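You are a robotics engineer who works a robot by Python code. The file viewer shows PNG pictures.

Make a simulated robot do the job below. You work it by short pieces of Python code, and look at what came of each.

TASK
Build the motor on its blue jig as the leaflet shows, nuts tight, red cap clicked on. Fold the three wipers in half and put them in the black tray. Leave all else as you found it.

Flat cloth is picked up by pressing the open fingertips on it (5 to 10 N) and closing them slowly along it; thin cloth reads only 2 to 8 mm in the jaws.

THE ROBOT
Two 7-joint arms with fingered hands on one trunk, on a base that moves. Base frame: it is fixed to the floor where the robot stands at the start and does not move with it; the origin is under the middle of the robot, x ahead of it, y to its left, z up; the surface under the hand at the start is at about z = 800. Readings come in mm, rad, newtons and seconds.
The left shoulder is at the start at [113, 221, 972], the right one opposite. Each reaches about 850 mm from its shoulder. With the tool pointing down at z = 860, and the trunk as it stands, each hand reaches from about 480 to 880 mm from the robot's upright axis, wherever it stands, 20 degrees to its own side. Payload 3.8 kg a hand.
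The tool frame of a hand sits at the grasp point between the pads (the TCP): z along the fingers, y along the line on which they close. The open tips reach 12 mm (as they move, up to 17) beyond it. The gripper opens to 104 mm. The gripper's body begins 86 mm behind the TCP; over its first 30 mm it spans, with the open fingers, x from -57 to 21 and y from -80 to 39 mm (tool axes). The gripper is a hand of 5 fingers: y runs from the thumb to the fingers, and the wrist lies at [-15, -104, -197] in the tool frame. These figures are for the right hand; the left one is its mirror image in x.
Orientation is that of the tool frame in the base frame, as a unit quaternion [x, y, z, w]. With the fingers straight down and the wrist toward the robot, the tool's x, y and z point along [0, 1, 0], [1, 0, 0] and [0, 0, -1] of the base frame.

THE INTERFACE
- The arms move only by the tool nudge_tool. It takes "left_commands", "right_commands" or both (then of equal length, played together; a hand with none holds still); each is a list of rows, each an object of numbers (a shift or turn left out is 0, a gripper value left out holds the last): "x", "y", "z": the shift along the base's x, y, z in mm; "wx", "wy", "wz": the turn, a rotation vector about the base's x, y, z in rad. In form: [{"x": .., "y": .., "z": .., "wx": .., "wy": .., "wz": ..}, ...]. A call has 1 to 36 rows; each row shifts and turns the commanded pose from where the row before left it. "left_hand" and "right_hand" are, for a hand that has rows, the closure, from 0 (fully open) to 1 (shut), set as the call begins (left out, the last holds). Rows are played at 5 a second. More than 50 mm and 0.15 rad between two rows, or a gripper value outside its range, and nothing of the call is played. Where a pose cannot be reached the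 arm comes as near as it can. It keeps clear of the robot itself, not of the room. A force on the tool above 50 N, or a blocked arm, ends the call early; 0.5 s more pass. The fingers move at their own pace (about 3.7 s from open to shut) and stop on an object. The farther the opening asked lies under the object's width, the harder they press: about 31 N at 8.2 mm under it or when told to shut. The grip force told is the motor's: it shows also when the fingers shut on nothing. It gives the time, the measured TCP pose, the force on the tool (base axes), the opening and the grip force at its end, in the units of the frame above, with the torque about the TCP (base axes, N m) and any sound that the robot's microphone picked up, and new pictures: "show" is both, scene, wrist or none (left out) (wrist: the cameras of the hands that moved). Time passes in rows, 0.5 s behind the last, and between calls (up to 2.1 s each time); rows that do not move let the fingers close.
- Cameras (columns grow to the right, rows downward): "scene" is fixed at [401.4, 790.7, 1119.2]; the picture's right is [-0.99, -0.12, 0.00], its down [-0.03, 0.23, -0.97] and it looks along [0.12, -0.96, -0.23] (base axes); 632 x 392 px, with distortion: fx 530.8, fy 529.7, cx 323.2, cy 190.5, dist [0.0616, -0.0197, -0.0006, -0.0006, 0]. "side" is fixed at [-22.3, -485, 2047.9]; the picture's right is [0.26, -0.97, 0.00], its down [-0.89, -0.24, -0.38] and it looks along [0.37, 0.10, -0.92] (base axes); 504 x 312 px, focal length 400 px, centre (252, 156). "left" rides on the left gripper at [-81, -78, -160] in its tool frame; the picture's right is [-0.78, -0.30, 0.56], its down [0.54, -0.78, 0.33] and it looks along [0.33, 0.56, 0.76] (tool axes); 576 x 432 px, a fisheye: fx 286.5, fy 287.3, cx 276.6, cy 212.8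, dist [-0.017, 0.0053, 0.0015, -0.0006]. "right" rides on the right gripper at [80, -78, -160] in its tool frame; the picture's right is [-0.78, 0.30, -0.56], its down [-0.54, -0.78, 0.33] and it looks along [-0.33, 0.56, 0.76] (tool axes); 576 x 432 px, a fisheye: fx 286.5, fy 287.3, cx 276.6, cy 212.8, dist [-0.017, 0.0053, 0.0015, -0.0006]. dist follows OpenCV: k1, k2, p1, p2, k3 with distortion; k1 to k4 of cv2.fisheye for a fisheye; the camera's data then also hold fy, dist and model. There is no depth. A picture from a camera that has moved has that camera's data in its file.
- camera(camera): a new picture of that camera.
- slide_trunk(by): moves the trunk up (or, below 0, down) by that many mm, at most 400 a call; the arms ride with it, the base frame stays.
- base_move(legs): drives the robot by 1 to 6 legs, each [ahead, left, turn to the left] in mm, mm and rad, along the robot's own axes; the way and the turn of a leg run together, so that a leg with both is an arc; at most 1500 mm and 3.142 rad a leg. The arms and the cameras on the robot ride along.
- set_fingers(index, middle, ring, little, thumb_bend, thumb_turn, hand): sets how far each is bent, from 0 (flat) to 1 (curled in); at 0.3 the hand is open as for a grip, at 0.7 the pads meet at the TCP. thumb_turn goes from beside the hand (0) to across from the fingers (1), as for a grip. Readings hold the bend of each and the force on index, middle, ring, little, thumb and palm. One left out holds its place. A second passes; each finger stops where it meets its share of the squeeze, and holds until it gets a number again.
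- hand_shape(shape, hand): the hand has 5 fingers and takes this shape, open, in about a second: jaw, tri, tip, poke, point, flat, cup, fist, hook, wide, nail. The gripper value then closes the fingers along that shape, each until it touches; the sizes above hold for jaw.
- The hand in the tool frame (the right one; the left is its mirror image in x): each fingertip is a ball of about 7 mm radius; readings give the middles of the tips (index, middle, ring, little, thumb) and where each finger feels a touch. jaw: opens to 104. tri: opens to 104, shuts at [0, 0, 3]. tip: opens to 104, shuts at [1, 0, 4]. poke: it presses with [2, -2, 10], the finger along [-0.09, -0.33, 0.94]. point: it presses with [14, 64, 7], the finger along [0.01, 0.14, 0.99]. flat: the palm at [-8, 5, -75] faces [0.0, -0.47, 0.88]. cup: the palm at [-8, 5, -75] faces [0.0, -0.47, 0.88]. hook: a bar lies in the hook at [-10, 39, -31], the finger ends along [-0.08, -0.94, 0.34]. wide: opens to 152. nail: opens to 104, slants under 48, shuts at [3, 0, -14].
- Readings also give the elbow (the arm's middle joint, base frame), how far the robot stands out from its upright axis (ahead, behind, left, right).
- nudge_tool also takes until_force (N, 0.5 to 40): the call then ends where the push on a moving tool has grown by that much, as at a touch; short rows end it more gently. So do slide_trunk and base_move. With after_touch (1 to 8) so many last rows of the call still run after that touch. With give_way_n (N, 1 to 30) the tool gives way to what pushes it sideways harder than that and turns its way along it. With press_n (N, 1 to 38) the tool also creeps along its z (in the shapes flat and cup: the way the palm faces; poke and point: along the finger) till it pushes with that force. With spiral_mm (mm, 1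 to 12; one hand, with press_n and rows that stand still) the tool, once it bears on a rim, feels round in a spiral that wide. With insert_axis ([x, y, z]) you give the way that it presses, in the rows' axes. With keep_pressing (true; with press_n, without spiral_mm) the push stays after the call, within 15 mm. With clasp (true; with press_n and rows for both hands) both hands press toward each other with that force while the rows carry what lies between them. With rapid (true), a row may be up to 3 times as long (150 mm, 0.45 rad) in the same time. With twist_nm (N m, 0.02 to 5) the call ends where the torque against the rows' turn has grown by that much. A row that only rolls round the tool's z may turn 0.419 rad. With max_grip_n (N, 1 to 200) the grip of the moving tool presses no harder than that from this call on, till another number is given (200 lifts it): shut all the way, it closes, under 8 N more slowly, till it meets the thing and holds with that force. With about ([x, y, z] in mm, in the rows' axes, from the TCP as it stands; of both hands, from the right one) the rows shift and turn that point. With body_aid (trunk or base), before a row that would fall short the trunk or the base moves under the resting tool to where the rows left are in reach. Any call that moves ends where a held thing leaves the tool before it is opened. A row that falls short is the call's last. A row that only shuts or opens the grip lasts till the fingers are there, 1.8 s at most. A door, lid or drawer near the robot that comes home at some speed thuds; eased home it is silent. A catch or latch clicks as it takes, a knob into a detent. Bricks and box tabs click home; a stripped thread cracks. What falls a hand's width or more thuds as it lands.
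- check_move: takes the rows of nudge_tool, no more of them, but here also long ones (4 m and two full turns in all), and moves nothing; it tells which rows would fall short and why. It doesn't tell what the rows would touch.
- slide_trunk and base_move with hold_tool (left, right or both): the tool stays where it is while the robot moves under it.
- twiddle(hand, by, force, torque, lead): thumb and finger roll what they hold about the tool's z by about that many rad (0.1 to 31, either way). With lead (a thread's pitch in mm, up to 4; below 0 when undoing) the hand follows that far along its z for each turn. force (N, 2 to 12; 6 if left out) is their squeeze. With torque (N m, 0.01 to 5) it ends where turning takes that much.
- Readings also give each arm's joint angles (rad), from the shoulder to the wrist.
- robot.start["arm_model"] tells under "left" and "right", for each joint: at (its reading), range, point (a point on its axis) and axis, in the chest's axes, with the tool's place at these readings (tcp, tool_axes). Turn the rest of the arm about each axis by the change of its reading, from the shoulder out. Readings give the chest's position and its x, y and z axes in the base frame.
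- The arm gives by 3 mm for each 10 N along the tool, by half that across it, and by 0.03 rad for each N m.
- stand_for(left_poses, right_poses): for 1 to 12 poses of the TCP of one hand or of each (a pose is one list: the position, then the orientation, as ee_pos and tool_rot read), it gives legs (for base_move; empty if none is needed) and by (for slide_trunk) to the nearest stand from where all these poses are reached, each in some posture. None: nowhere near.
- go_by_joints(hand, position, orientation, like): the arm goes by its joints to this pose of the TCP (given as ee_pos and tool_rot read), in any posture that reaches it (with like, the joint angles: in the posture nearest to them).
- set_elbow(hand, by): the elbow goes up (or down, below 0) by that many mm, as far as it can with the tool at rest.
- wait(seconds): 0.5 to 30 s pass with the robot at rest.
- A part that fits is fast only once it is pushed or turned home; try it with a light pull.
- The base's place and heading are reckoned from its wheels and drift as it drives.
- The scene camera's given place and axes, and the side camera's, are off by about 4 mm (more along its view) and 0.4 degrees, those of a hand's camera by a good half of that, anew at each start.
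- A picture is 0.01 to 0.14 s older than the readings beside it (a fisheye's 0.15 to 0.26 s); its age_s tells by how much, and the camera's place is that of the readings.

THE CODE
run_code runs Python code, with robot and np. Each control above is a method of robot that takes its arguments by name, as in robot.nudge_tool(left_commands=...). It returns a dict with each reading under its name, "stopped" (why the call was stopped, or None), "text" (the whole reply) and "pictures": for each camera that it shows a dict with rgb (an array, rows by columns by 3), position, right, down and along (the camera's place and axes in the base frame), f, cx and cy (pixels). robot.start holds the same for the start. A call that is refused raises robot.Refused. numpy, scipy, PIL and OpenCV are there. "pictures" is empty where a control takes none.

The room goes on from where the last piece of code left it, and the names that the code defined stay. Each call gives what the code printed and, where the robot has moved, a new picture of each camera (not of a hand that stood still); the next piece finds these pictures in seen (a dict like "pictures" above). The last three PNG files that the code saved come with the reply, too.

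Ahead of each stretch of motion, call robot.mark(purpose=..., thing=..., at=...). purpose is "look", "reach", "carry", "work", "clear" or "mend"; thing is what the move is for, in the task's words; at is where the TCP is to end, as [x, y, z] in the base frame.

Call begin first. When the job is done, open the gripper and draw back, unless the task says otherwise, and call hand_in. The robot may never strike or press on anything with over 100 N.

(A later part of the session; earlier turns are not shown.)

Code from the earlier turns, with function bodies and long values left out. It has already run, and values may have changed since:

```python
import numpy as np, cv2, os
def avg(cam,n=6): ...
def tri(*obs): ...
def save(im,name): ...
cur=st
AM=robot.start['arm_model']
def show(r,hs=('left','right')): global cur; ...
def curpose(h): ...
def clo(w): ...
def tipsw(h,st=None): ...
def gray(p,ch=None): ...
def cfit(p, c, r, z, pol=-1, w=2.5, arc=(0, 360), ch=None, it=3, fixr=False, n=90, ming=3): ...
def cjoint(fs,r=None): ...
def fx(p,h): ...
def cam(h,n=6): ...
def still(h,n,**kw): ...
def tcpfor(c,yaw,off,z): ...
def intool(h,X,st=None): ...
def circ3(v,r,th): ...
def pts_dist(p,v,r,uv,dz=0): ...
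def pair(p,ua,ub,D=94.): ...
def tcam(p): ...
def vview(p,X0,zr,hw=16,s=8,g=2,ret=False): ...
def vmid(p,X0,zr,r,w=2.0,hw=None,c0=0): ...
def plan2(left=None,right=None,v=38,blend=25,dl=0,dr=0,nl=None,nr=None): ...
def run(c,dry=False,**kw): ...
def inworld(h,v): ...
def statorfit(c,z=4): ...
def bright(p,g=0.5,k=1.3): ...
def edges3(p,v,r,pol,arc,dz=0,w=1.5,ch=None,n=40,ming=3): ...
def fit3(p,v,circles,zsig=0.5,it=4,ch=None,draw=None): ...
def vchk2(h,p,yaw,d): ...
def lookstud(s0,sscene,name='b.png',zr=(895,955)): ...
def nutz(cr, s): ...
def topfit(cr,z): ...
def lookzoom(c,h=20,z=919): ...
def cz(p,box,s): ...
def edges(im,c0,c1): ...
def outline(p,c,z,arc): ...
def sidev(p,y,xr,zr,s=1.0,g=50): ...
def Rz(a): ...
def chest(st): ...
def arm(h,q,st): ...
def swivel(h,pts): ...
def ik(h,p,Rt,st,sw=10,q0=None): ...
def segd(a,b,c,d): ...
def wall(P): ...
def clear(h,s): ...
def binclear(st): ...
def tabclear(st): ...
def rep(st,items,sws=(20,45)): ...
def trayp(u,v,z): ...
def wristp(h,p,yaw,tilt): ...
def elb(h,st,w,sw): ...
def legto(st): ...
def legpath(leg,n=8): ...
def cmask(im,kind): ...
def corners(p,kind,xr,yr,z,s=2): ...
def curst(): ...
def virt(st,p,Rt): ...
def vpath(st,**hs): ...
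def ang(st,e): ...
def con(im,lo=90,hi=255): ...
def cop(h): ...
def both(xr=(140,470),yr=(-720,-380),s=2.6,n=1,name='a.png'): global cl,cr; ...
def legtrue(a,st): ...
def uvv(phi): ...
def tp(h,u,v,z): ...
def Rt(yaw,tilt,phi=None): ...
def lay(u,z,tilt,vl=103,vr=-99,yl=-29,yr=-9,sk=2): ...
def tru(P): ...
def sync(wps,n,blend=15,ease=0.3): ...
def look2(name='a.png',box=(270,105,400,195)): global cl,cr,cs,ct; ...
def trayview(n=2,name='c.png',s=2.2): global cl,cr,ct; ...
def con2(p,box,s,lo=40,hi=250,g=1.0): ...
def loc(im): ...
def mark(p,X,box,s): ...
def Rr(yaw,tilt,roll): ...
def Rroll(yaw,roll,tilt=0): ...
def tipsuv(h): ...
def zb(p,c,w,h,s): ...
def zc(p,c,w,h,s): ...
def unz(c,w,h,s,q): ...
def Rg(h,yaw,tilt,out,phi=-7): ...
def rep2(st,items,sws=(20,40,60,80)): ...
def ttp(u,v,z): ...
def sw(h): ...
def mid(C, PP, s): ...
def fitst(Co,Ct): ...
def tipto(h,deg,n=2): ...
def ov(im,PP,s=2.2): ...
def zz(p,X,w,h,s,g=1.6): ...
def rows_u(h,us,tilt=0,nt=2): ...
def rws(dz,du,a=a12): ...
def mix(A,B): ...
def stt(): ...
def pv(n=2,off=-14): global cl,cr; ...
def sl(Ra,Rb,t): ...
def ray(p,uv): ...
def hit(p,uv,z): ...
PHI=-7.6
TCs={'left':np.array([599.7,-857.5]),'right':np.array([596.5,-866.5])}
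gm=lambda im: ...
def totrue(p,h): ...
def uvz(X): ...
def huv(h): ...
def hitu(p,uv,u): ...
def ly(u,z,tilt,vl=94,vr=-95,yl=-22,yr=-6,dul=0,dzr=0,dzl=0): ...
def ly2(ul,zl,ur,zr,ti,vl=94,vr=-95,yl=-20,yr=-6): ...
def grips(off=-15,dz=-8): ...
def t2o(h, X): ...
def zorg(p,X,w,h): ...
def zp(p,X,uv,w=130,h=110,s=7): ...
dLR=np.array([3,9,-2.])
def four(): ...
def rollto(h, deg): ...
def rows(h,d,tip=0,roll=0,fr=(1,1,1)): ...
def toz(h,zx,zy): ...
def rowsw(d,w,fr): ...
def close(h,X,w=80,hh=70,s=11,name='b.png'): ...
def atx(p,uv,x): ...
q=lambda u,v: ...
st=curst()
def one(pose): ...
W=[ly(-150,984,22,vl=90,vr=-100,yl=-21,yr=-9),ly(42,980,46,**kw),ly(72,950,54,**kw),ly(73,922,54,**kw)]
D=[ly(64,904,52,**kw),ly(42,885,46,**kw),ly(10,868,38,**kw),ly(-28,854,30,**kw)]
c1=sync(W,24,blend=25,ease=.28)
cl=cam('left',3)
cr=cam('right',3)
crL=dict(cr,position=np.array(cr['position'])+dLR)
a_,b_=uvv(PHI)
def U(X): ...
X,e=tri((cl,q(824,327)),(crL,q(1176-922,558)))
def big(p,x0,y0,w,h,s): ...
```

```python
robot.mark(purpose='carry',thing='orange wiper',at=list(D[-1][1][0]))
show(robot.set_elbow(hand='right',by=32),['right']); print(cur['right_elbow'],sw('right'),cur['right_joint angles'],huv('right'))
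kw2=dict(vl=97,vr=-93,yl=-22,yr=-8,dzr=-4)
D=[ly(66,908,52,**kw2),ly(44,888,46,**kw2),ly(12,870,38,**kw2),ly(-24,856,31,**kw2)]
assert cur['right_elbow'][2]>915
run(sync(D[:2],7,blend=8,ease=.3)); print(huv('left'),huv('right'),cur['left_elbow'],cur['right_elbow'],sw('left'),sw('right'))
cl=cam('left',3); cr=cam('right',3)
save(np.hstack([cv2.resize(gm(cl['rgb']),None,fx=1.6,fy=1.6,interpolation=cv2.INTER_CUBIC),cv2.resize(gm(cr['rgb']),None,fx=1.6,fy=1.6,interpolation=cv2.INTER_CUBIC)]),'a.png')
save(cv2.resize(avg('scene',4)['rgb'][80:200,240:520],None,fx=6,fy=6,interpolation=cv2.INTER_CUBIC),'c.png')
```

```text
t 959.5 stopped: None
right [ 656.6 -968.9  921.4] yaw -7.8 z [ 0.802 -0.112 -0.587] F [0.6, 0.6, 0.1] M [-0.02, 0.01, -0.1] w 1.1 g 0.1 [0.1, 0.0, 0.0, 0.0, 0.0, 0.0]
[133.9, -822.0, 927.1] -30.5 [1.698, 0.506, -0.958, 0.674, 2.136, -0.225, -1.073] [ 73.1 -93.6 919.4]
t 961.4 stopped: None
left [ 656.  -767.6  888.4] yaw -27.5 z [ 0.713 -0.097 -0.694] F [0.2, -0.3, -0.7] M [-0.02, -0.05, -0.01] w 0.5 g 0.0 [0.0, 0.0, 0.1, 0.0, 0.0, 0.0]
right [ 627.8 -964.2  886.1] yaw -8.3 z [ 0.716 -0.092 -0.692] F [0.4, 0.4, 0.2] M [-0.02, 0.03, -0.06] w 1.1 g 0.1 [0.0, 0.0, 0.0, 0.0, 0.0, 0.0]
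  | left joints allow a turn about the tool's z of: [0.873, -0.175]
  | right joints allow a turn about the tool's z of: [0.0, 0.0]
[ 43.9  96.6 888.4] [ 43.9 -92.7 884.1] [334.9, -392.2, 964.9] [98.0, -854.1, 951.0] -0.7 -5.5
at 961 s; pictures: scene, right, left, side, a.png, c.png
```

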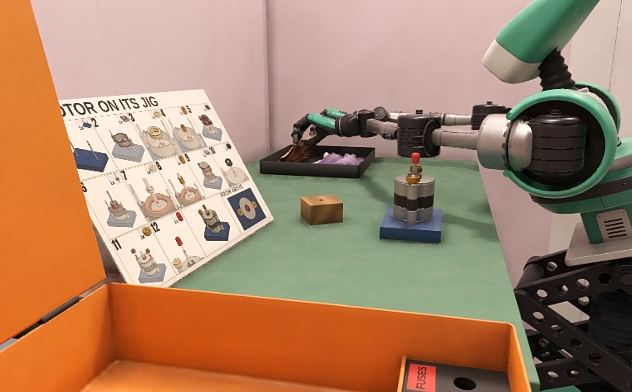

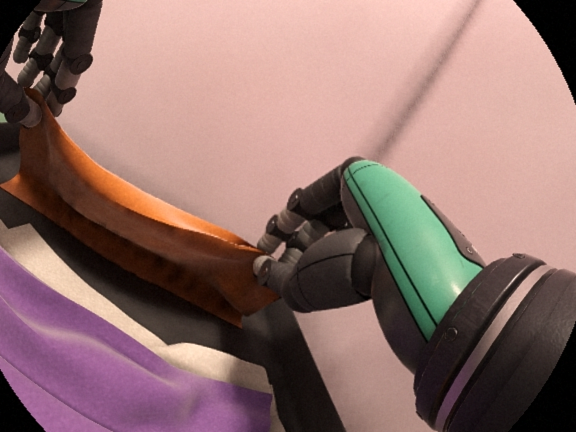

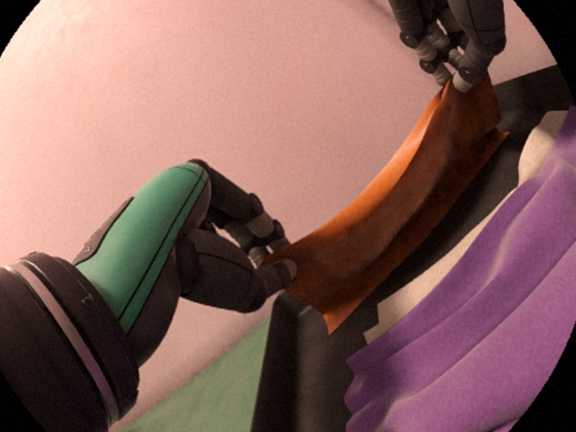

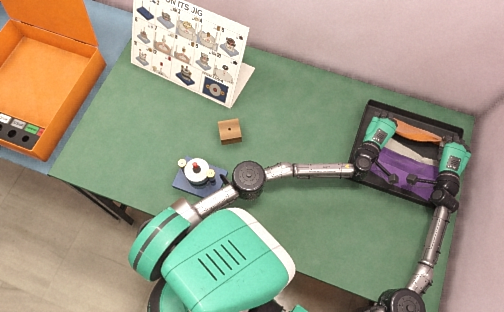

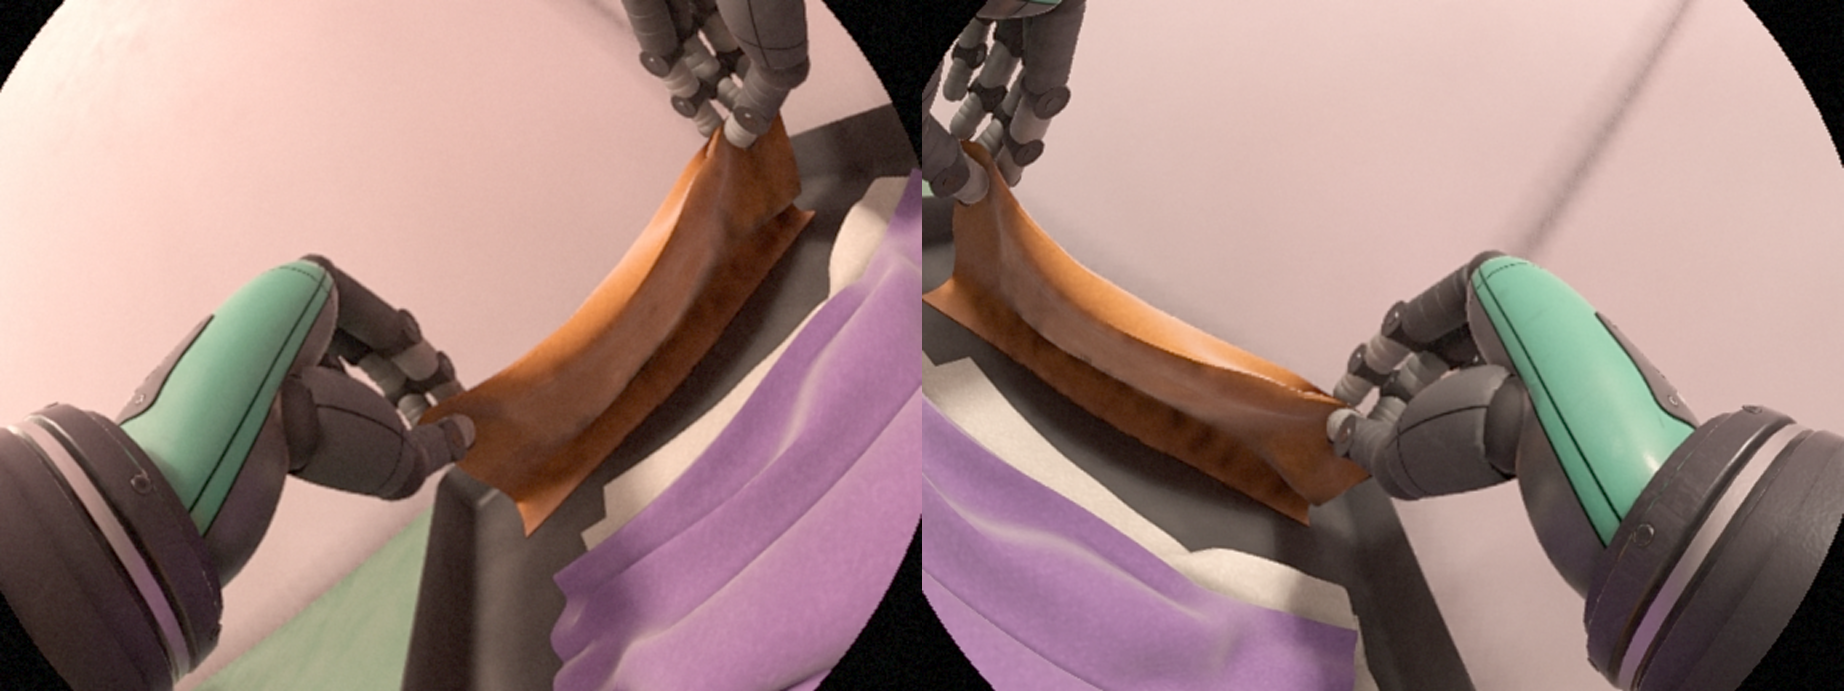

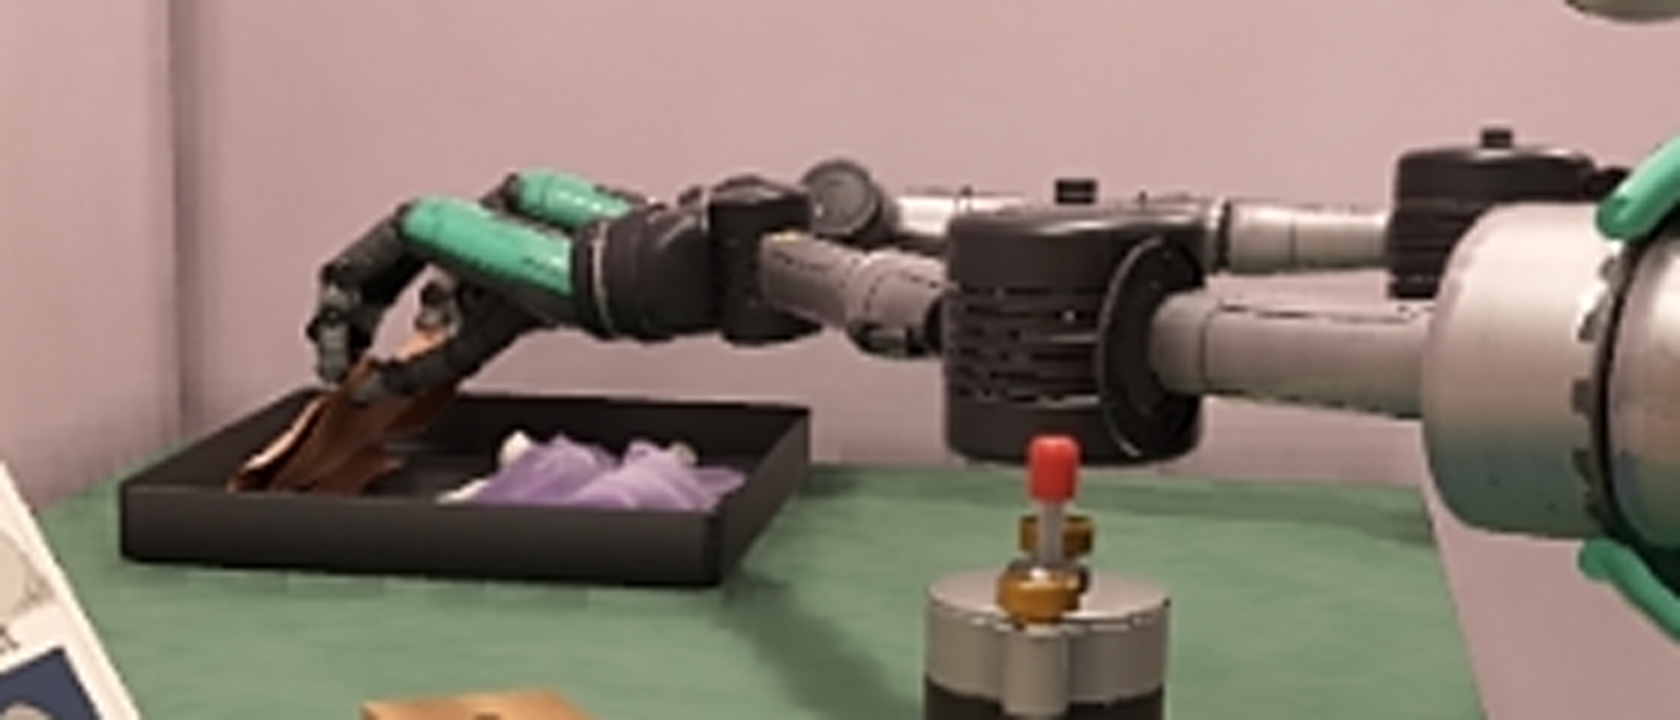

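```python
kw2=dict(vl=97,vr=-93,yl=-22,yr=-8,dzr=-7)
robot.mark(purpose='mend',thing='orange wiper',at=list(ly(63,921,50,**kw2)[1][0]))
run(sync([ly(63,922,50,**kw2)],6,ease=.35)); print(huv('left'),huv('right'),cur['left_elbow'],cur['right_elbow'],sw('left'),sw('right'))
def both(name='a.png',n=3):
    global cl,cr
    cl=cam('left',n); cr=cam('right',n)
    save(np.hstack([cv2.resize(gm(cl['rgb']),None,fx=1.6,fy=1.6,interpolation=cv2.INTER_CUBIC),cv2.resize(gm(cr['rgb']),None,fx=1.6,fy=1.6,interpolation=cv2.INTER_CUBIC)]),name)
def prof(name='c.png'): save(cv2.resize(gm(avg('scene',5)['rgb'][100:185,250:385]),None,fx=10,fy=10,interpolation=cv2.INTER_CUBIC),name)
both(); prof()
save(np.hstack([big(cl,300,110,276,300,3),big(cr,0,132,300,300,3)]),'b.png')
```

```text
t 962.8 stopped: None
left [ 675.1 -769.6  921.6] yaw -29.3 z [ 0.758 -0.102 -0.645] F [0.3, -0.1, -0.9] M [-0.05, -0.05, -0.06] w 0.5 g 0.1 [0.1, 0.1, 0.0, 0.0, 0.0, 0.1]
right [ 646.1 -966.9  917.1] yaw -7.7 z [ 0.755 -0.099 -0.648] F [0.2, 0.5, -0.3] M [-0.03, -0.05, -0.07] w 1.1 g 0.0 [0.1, 0.0, 0.0, 0.1, 0.0, 0.0]
  | left joints allow a turn about the tool's z of: [0.873, 0.0]
  | right joints allow a turn about the tool's z of: [0.0, 0.0]
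[ 63.1  97.1 921.6] [ 62.4 -93.  915.1] [323.1, -405.9, 975.1] [120.0, -837.0, 944.9] 0.1 -17.2
at 964 s; pictures: scene, right, left, side, a.png, c.png, b.png
```

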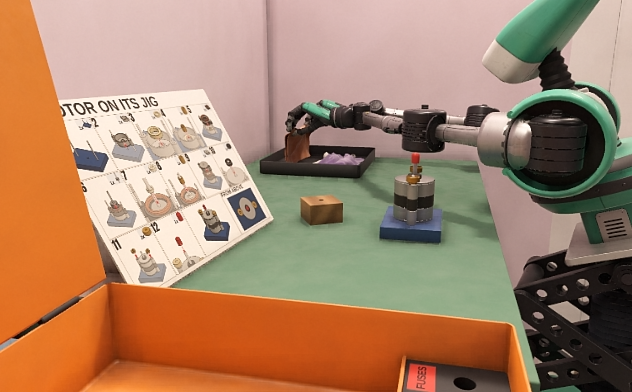

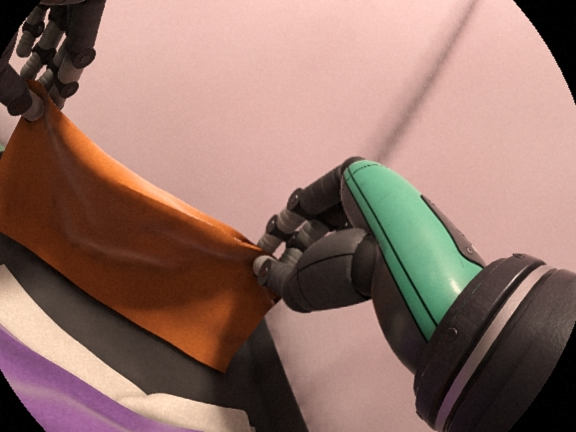

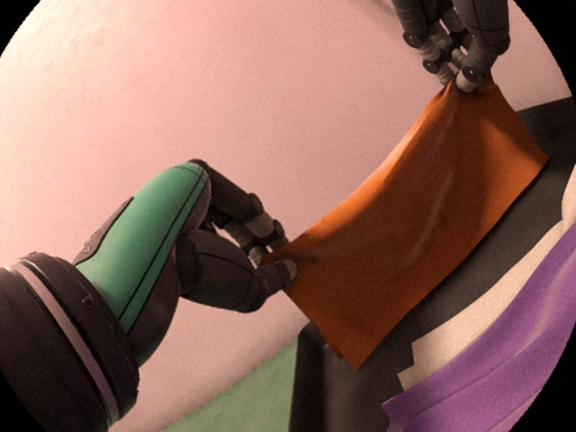

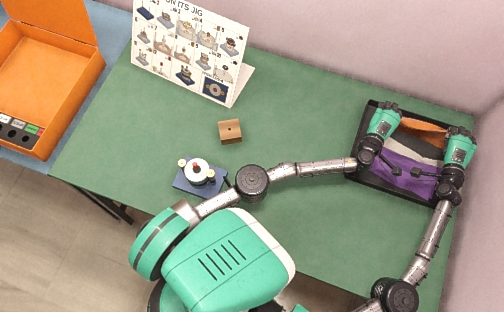

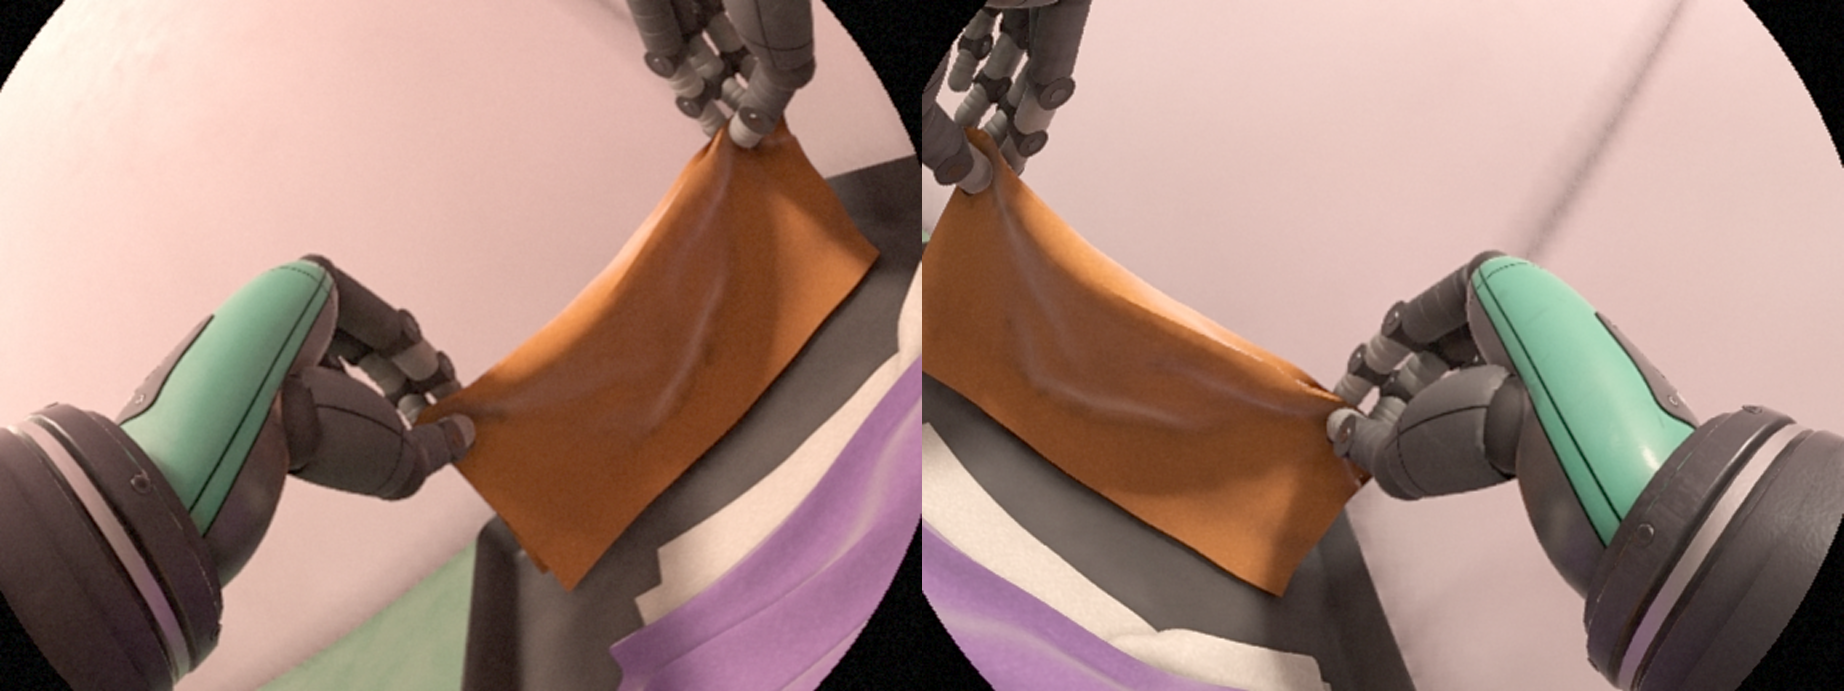

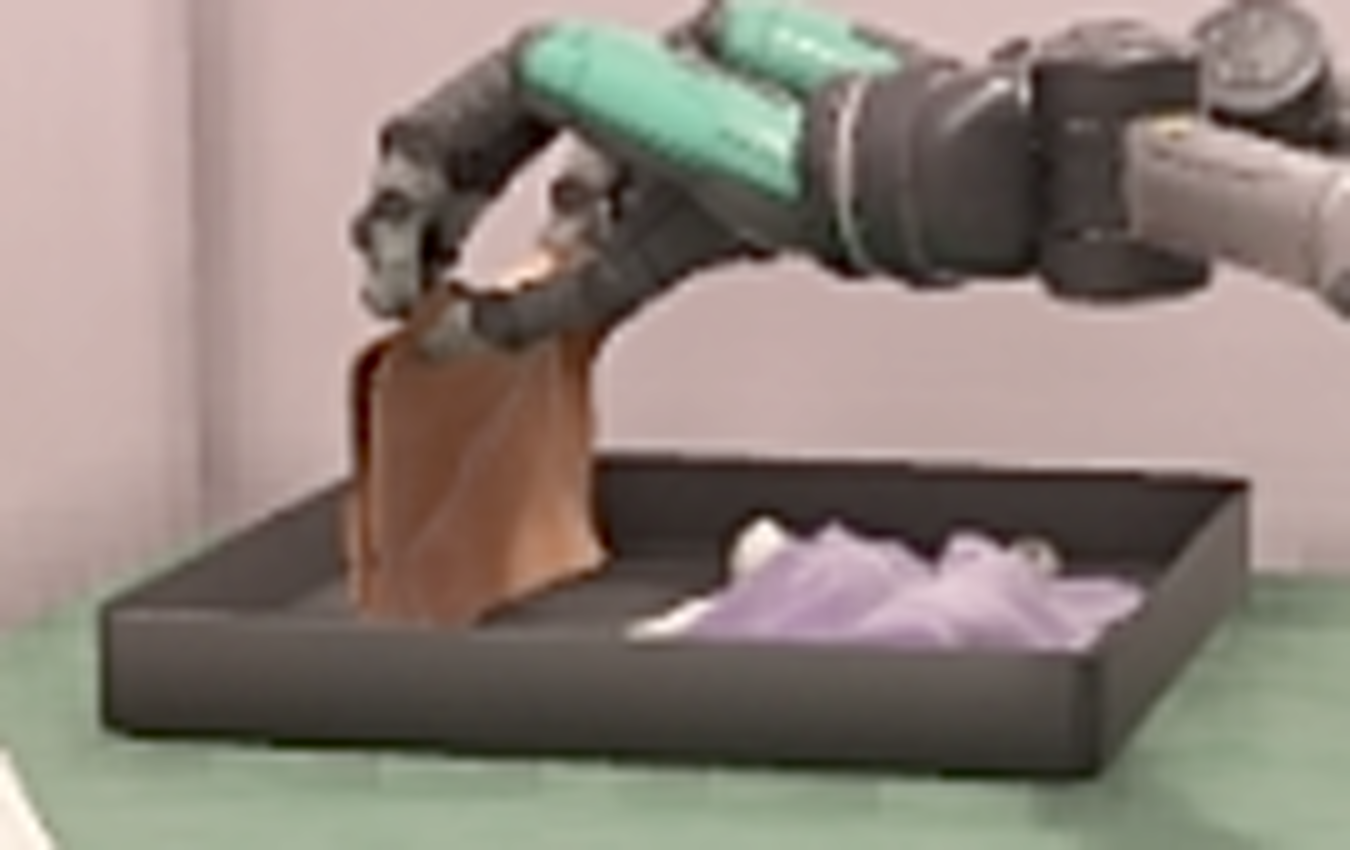

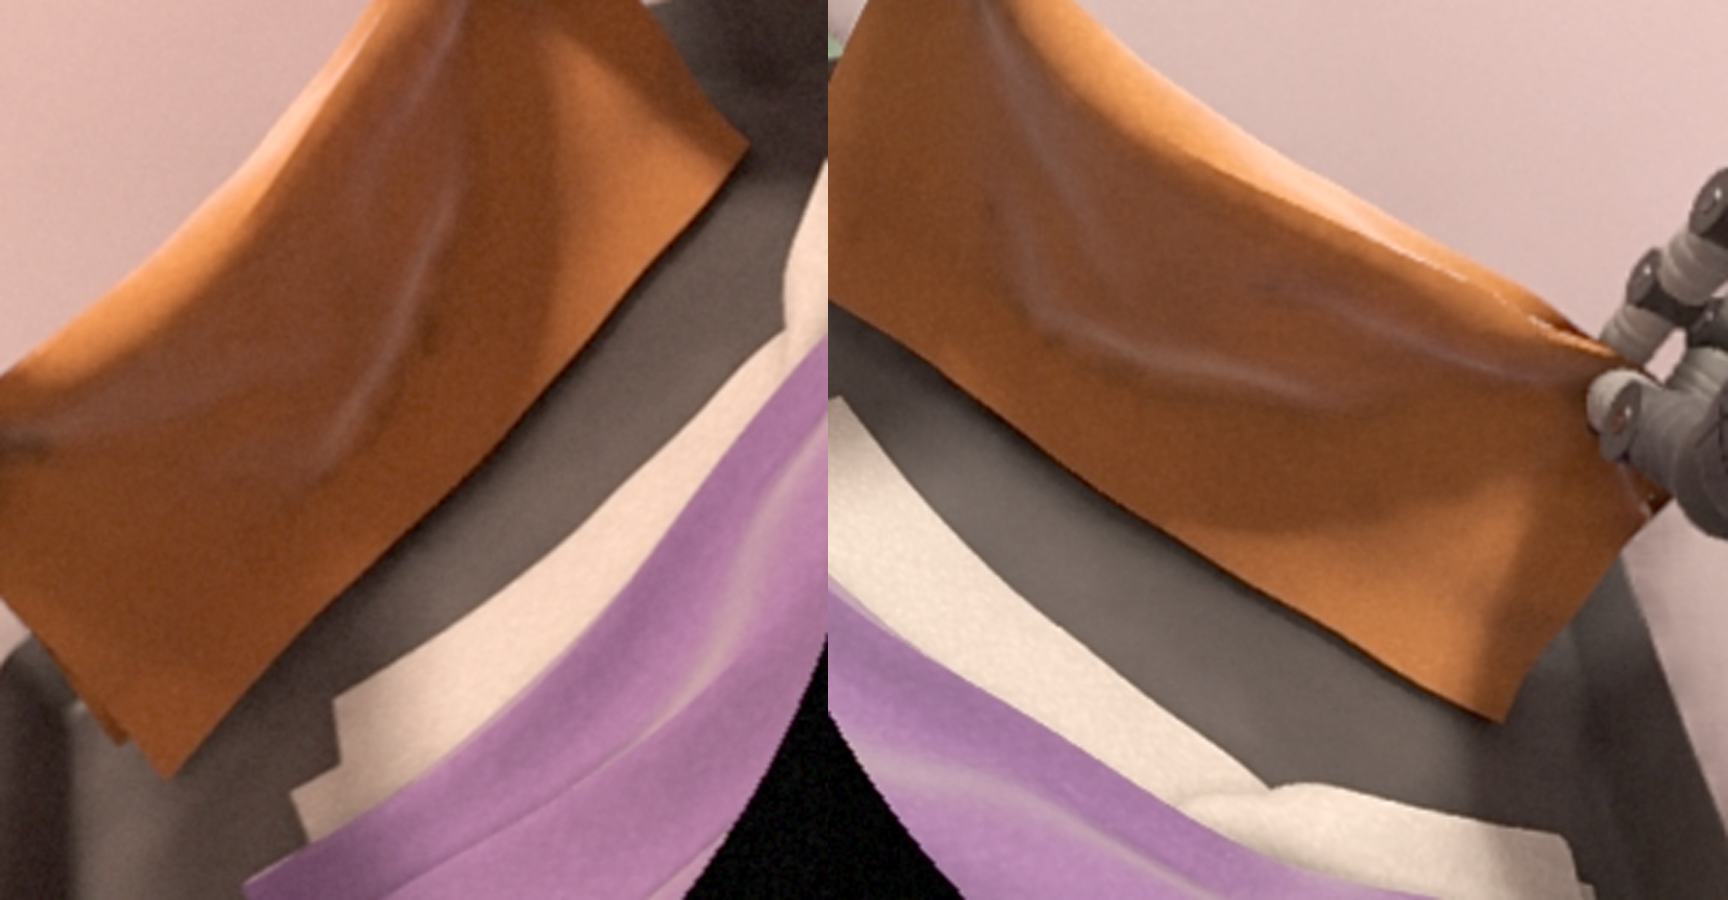

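```python
kw2=dict(vl=97,vr=-93,yl=-22,yr=-8,dzr=-5)
D=[ly(46,924,47,**kw2),ly(28,917,43,**kw2),ly(8,900,39,**kw2)]
robot.mark(purpose='carry',thing='orange wiper',at=list(ly(-42,860,32,**kw2)[1][0]))
run(sync(D,7,blend=6,ease=.25)); print(huv('left'),huv('right'),cur['left_elbow'],cur['right_elbow'],sw('left'),sw('right'))
both(); prof()
save(np.hstack([big(cl,270,80,300,300,3),big(cr,0,100,300,300,3)]),'b.png')
```

```text
t 965.9 stopped: None
left [ 620.1 -762.4  900.8] yaw -25.9 z [ 0.627 -0.084 -0.775] F [0.1, -0.3, -0.4] M [-0.01, -0.01, 0.0] w 0.5 g 0.0 [0.0, 0.0, 0.0, 0.1, 0.0, 0.1]
right [ 592.8 -959.7  897.2] yaw -8.5 z [ 0.626 -0.087 -0.775] F [0.4, 0.4, 0.0] M [-0.03, 0.01, -0.06] w 1.1 g 0.1 [0.1, 0.0, 0.0, 0.1, 0.1, 0.1]
  | left joints allow a turn about the tool's z of: [1.396, -0.349]
  | right joints allow a turn about the tool's z of: [0.0, 0.0]
[  7.6  97.  900.8] [  8.7 -92.9 895.2] [347.9, -375.9, 978.0] [68.1, -869.0, 1014.2] -2.8 15.1
at 966 s; pictures: scene, right, left, side, a.png, c.png, b.png
```

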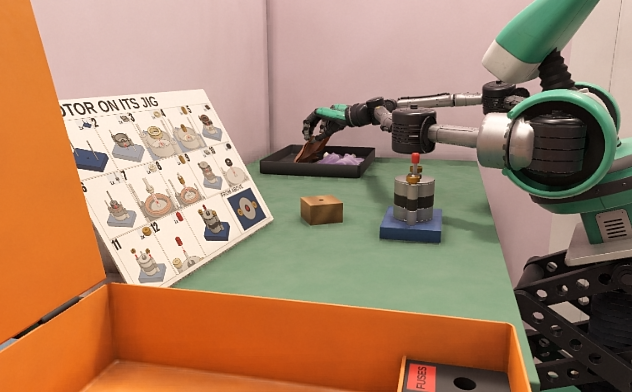

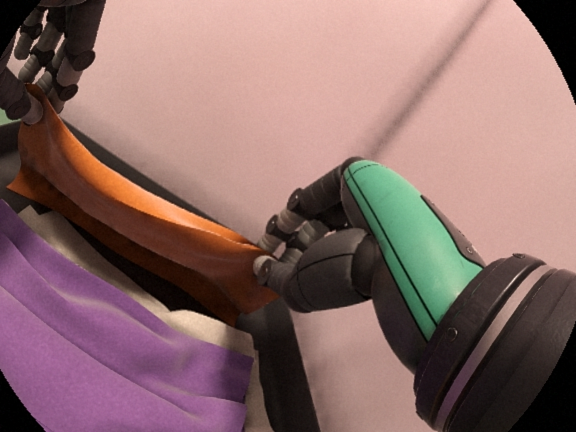

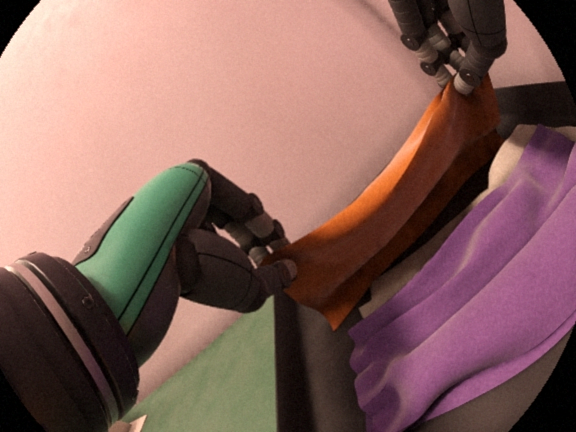

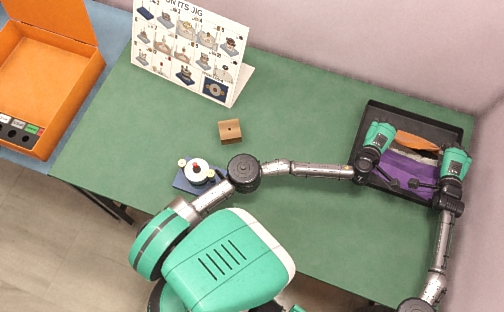

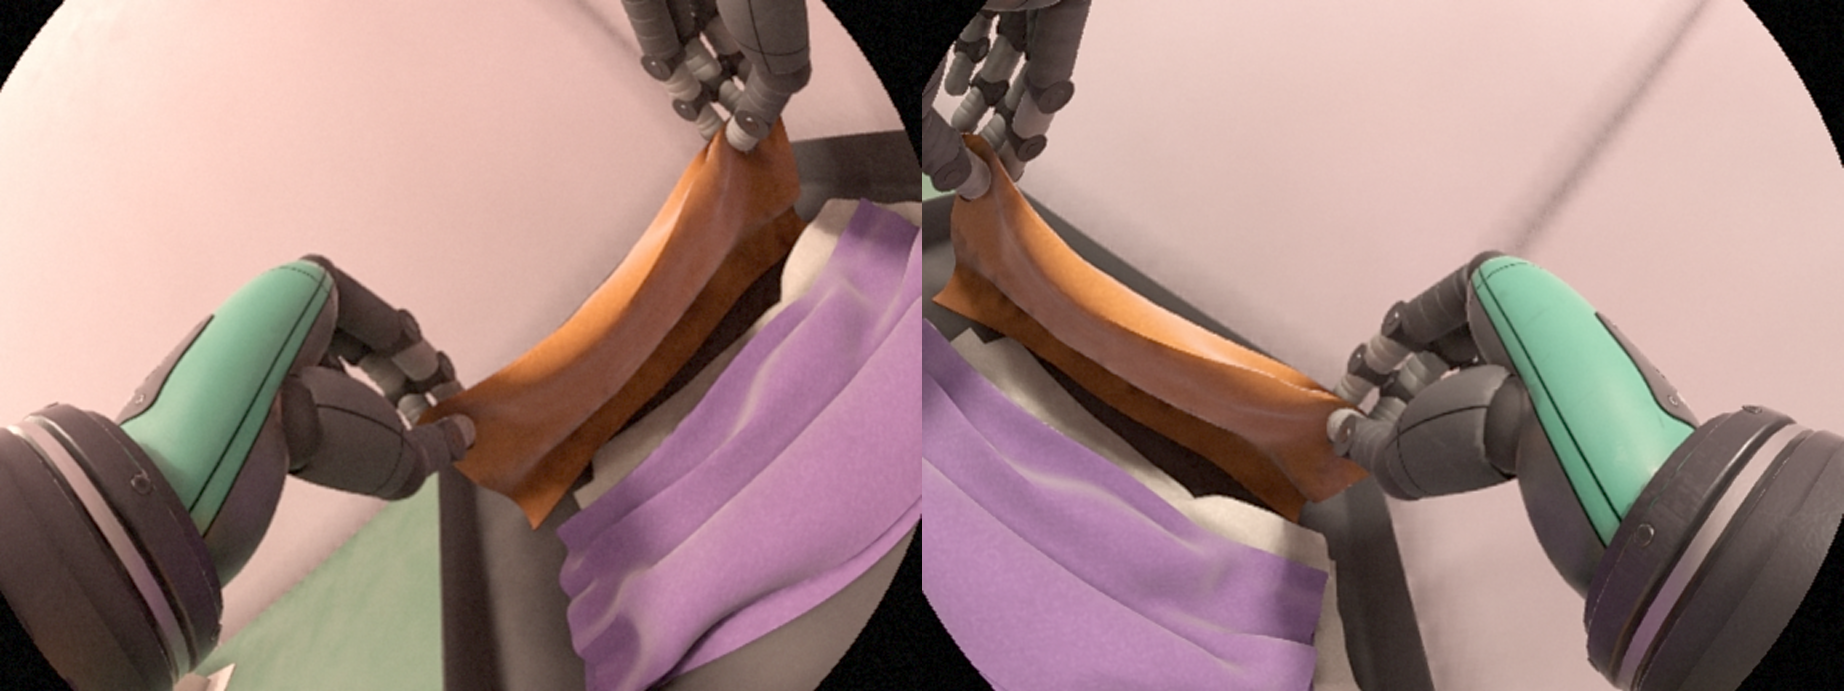

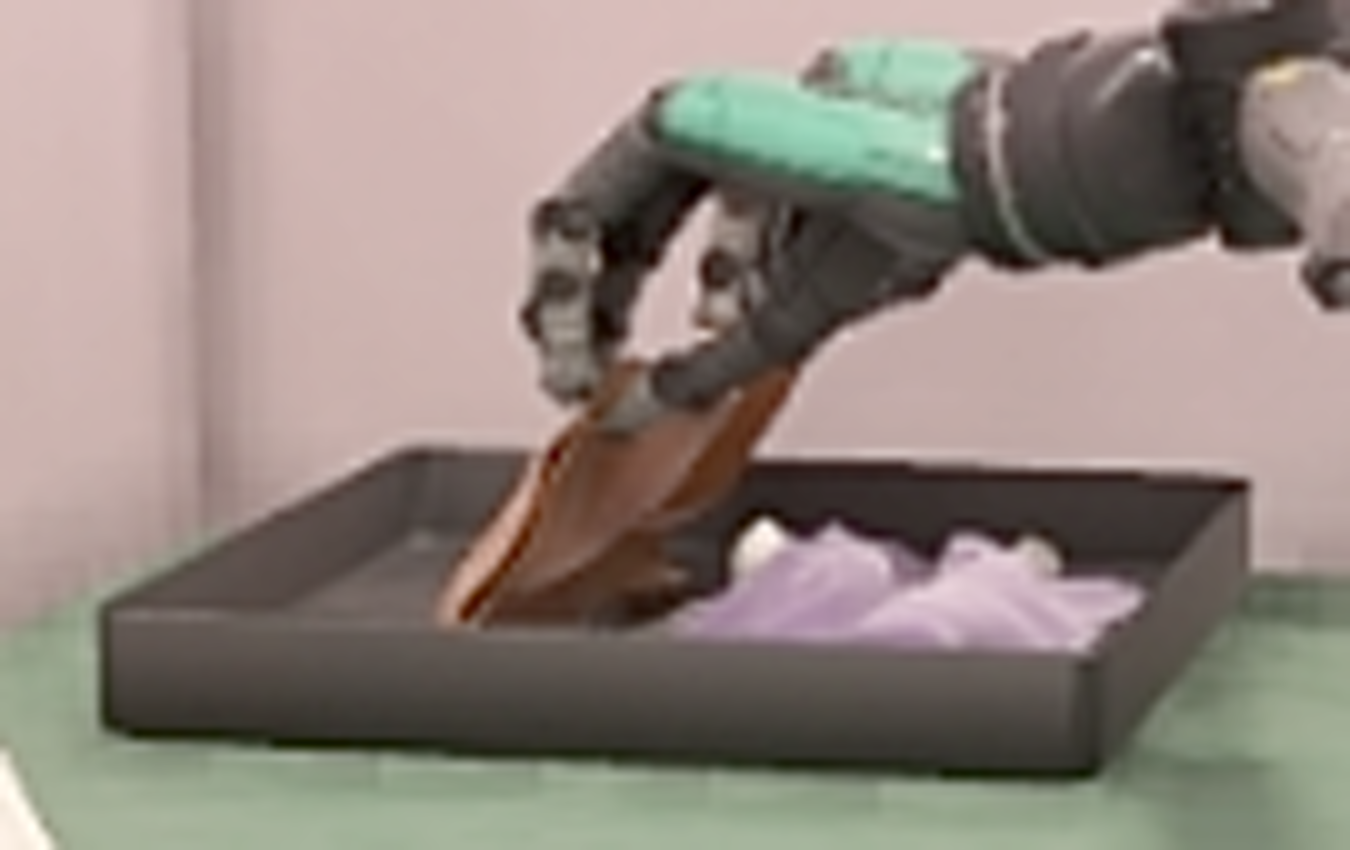

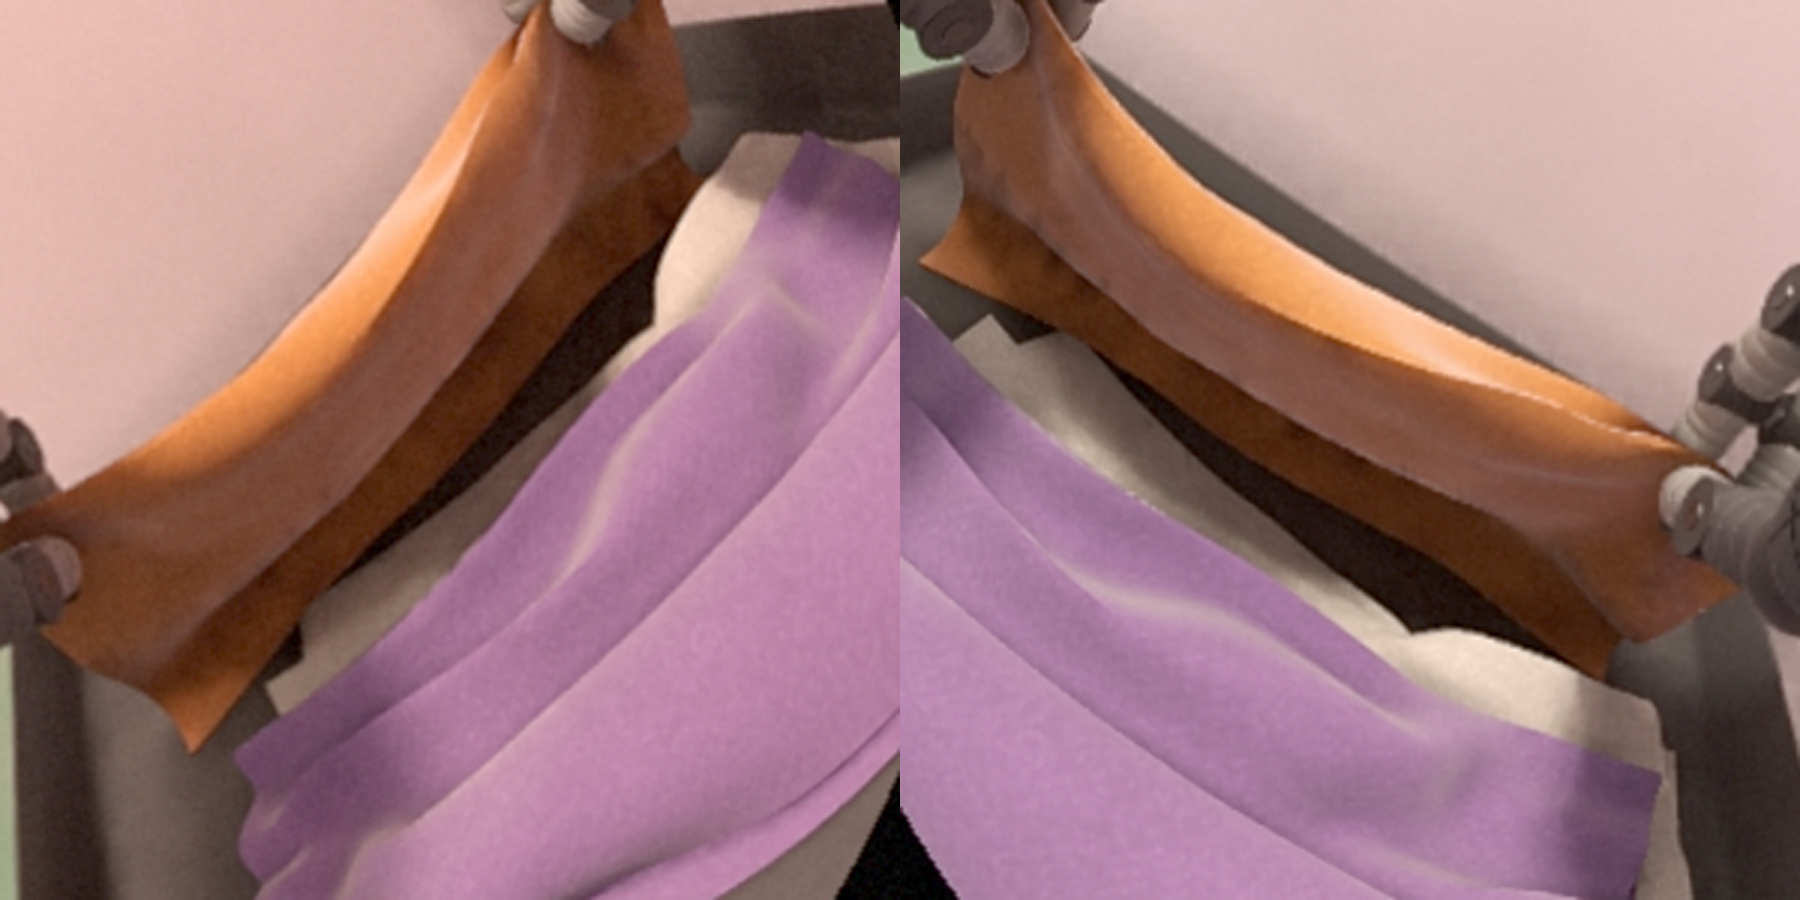

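```python
crL=dict(cr,position=np.array(cr['position'])+dLR)
bl=lambda u,v:np.array([270+(u+.5)/3-.5,80+(v+.5)/3-.5]); br=lambda u,v:np.array([(u-900+.5)/3-.5,100+(v+.5)/3-.5])
for nm,a,b in(('left corner',(190,750),(920,262)),('left bend',(145,690),(965,195)),('right bend',(690,135),(1632,642)),('right low',(678,150),(1622,640)),('white corner',(268,683),(990,316)),('purple corner',(805,132),(1660,772))):
    X,e=tri((cl,bl(*a)),(crL,br(*b))); print(nm,U(X),e)
for uv in((190,750),(260,660),(340,575),(450,460),(560,320),(650,245)): print(uv,[U(hit(cl,bl(*uv),z)).tolist() for z in(807,813)])
for uv in((920,262),(1050,322),(1200,435),(1350,520),(1480,580),(1600,675)): print('R',uv,[U(hit(crL,br(*uv),z)).tolist() for z in(807,813)])
trayview(2)
```

```text
left corner [ 34.1 122.7 805.9] [[2.4, 0.8], [0.2, -2.8]]
left bend [ 47.8 121.2 825.1] [[2.3, 0.7], [0.2, -2.6]]
right bend [  29.6 -115.4  829.9] [[0.9, 0.1], [-0.2, -1.0]]
right low [  43.  -119.1  820.1] [[2.0, 0.3], [-0.3, -2.3]]
white corner [ 32.3  90.6 808.1] [[1.9, 0.5], [0.1, -2.2]]
purple corner [  -9.9 -125.7  824.5] [[1.5, 0.2], [-0.3, -1.7]]
(190, 750) [[36.0, 124.3, 807.0], [28.1, 120.9, 813.0]]
(260, 660) [[48.1, 91.5, 807.0], [39.7, 89.4, 813.0]]
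(340, 575) [[52.3, 56.1, 807.0], [43.9, 55.4, 813.0]]
(450, 460) [[53.6, 7.3, 807.0], [45.0, 8.5, 813.0]]
(560, 320) [[59.2, -51.5, 807.0], [50.4, -48.1, 813.0]]
(650, 245) [[45.8, -88.8, 807.0], [37.5, -83.9, 813.0]]
R (920, 262) [[29.9, 119.1, 807.0], [23.1, 114.2, 813.0]]
R (1050, 322) [[45.8, 75.9, 807.0], [38.4, 72.6, 813.0]]
R (1200, 435) [[43.3, 18.0, 807.0], [36.0, 16.9, 813.0]]
R (1350, 520) [[46.6, -32.1, 807.0], [39.1, -31.4, 813.0]]
R (1480, 580) [[51.8, -75.9, 807.0], [44.1, -73.5, 813.0]]
R (1600, 675) [[35.8, -119.7, 807.0], [28.9, -115.7, 813.0]]
at 966 s; pictures: c.png
```

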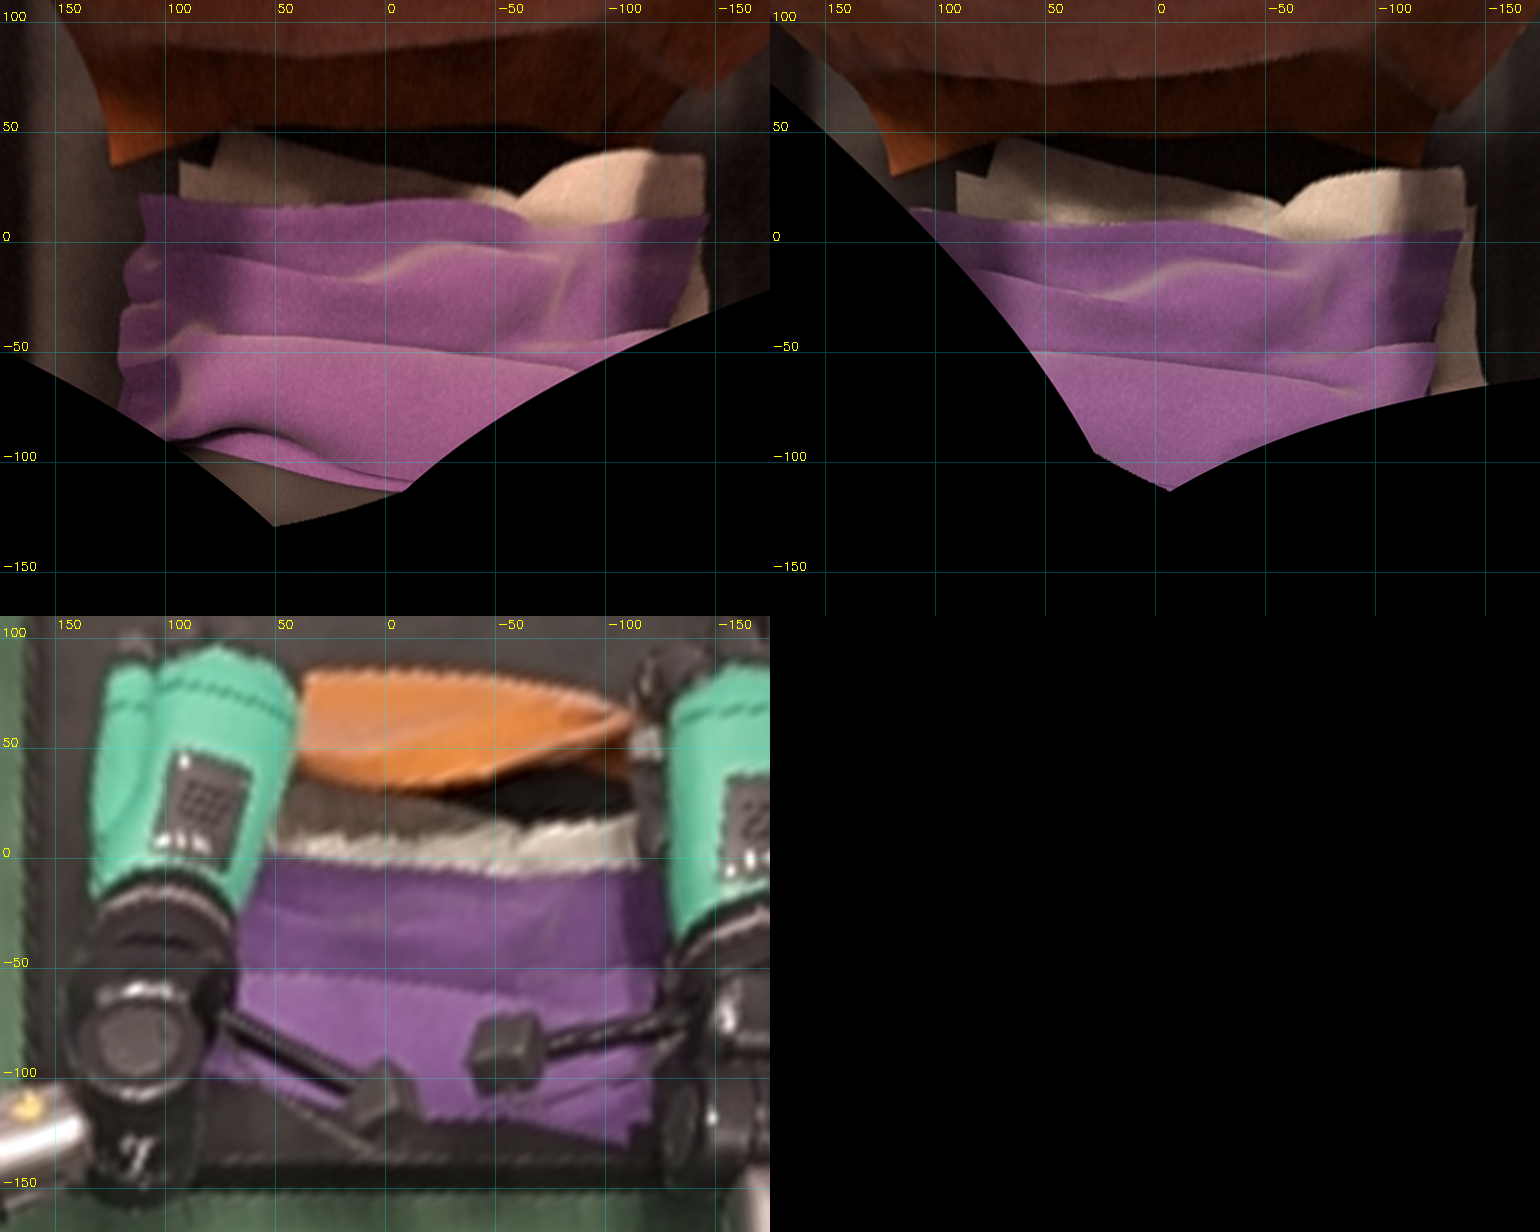

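```python
def viarows(P):
    c={}
    for k,h in enumerate(('left','right')):
        ps=[curpose(h)]+[p[k] for p in P]
        c[h+'_commands']=[dict(zip(('x','y','z','wx','wy','wz'),map(float,np.r_[np.array(pb)-pa,(rb*ra.inv()).as_rotvec()]))) for (pa,ra),(pb,rb) in zip(ps[:-1],ps[1:])]
    return c
kw2=dict(vl=97,vr=-93,yl=-22,yr=-8,dzr=-4)
S=[(13,908,40),(22,922,43),(31,936,46),(37,944,48),(38,945,48),(66,933,49),(42,914,46),(17,900,41),(-4,887,38),(-14,880,36)]
robot.mark(purpose='mend',thing='orange wiper',at=list(ly(*S[-1],**kw2)[1][0]))
run(viarows([ly(*s,**kw2) for s in S])); print(huv('left'),huv('right'),cur['left_elbow'],cur['right_elbow'],sw('left'),sw('right'))
both(); prof()
save(np.hstack([big(cl,270,80,300,300,3),big(cr,0,100,300,300,3)]),'b.png')
```

```text
t 968.6 stopped: None
left [ 599.  -759.1  880.1] yaw -25.3 z [ 0.583 -0.077 -0.809] F [-0.3, 0.2, -0.3] M [-0.04, -0.01, -0.04] w 0.5 g 0.0 [0.0, 0.1, 0.0, 0.0, 0.0, 0.0]
right [ 570.1 -957.3  877.9] yaw -8.2 z [ 0.584 -0.075 -0.809] F [0.3, 0.3, 0.0] M [-0.02, 0.02, -0.05] w 0.6 g 0.1 [0.1, 0.0, 0.1, 0.0, 0.0, 0.0]
  | left joints allow a turn about the tool's z of: [1.571, -0.524]
  | right joints allow a turn about the tool's z of: [0.0, 0.0]
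[-13.7  97.4 880.1] [-14.2 -93.5 875.9] [352.1, -369.1, 969.8] [51.1, -875.0, 1022.9] -4.1 18.9
at 969 s; pictures: scene, right, left, side, a.png, c.png, b.png
```

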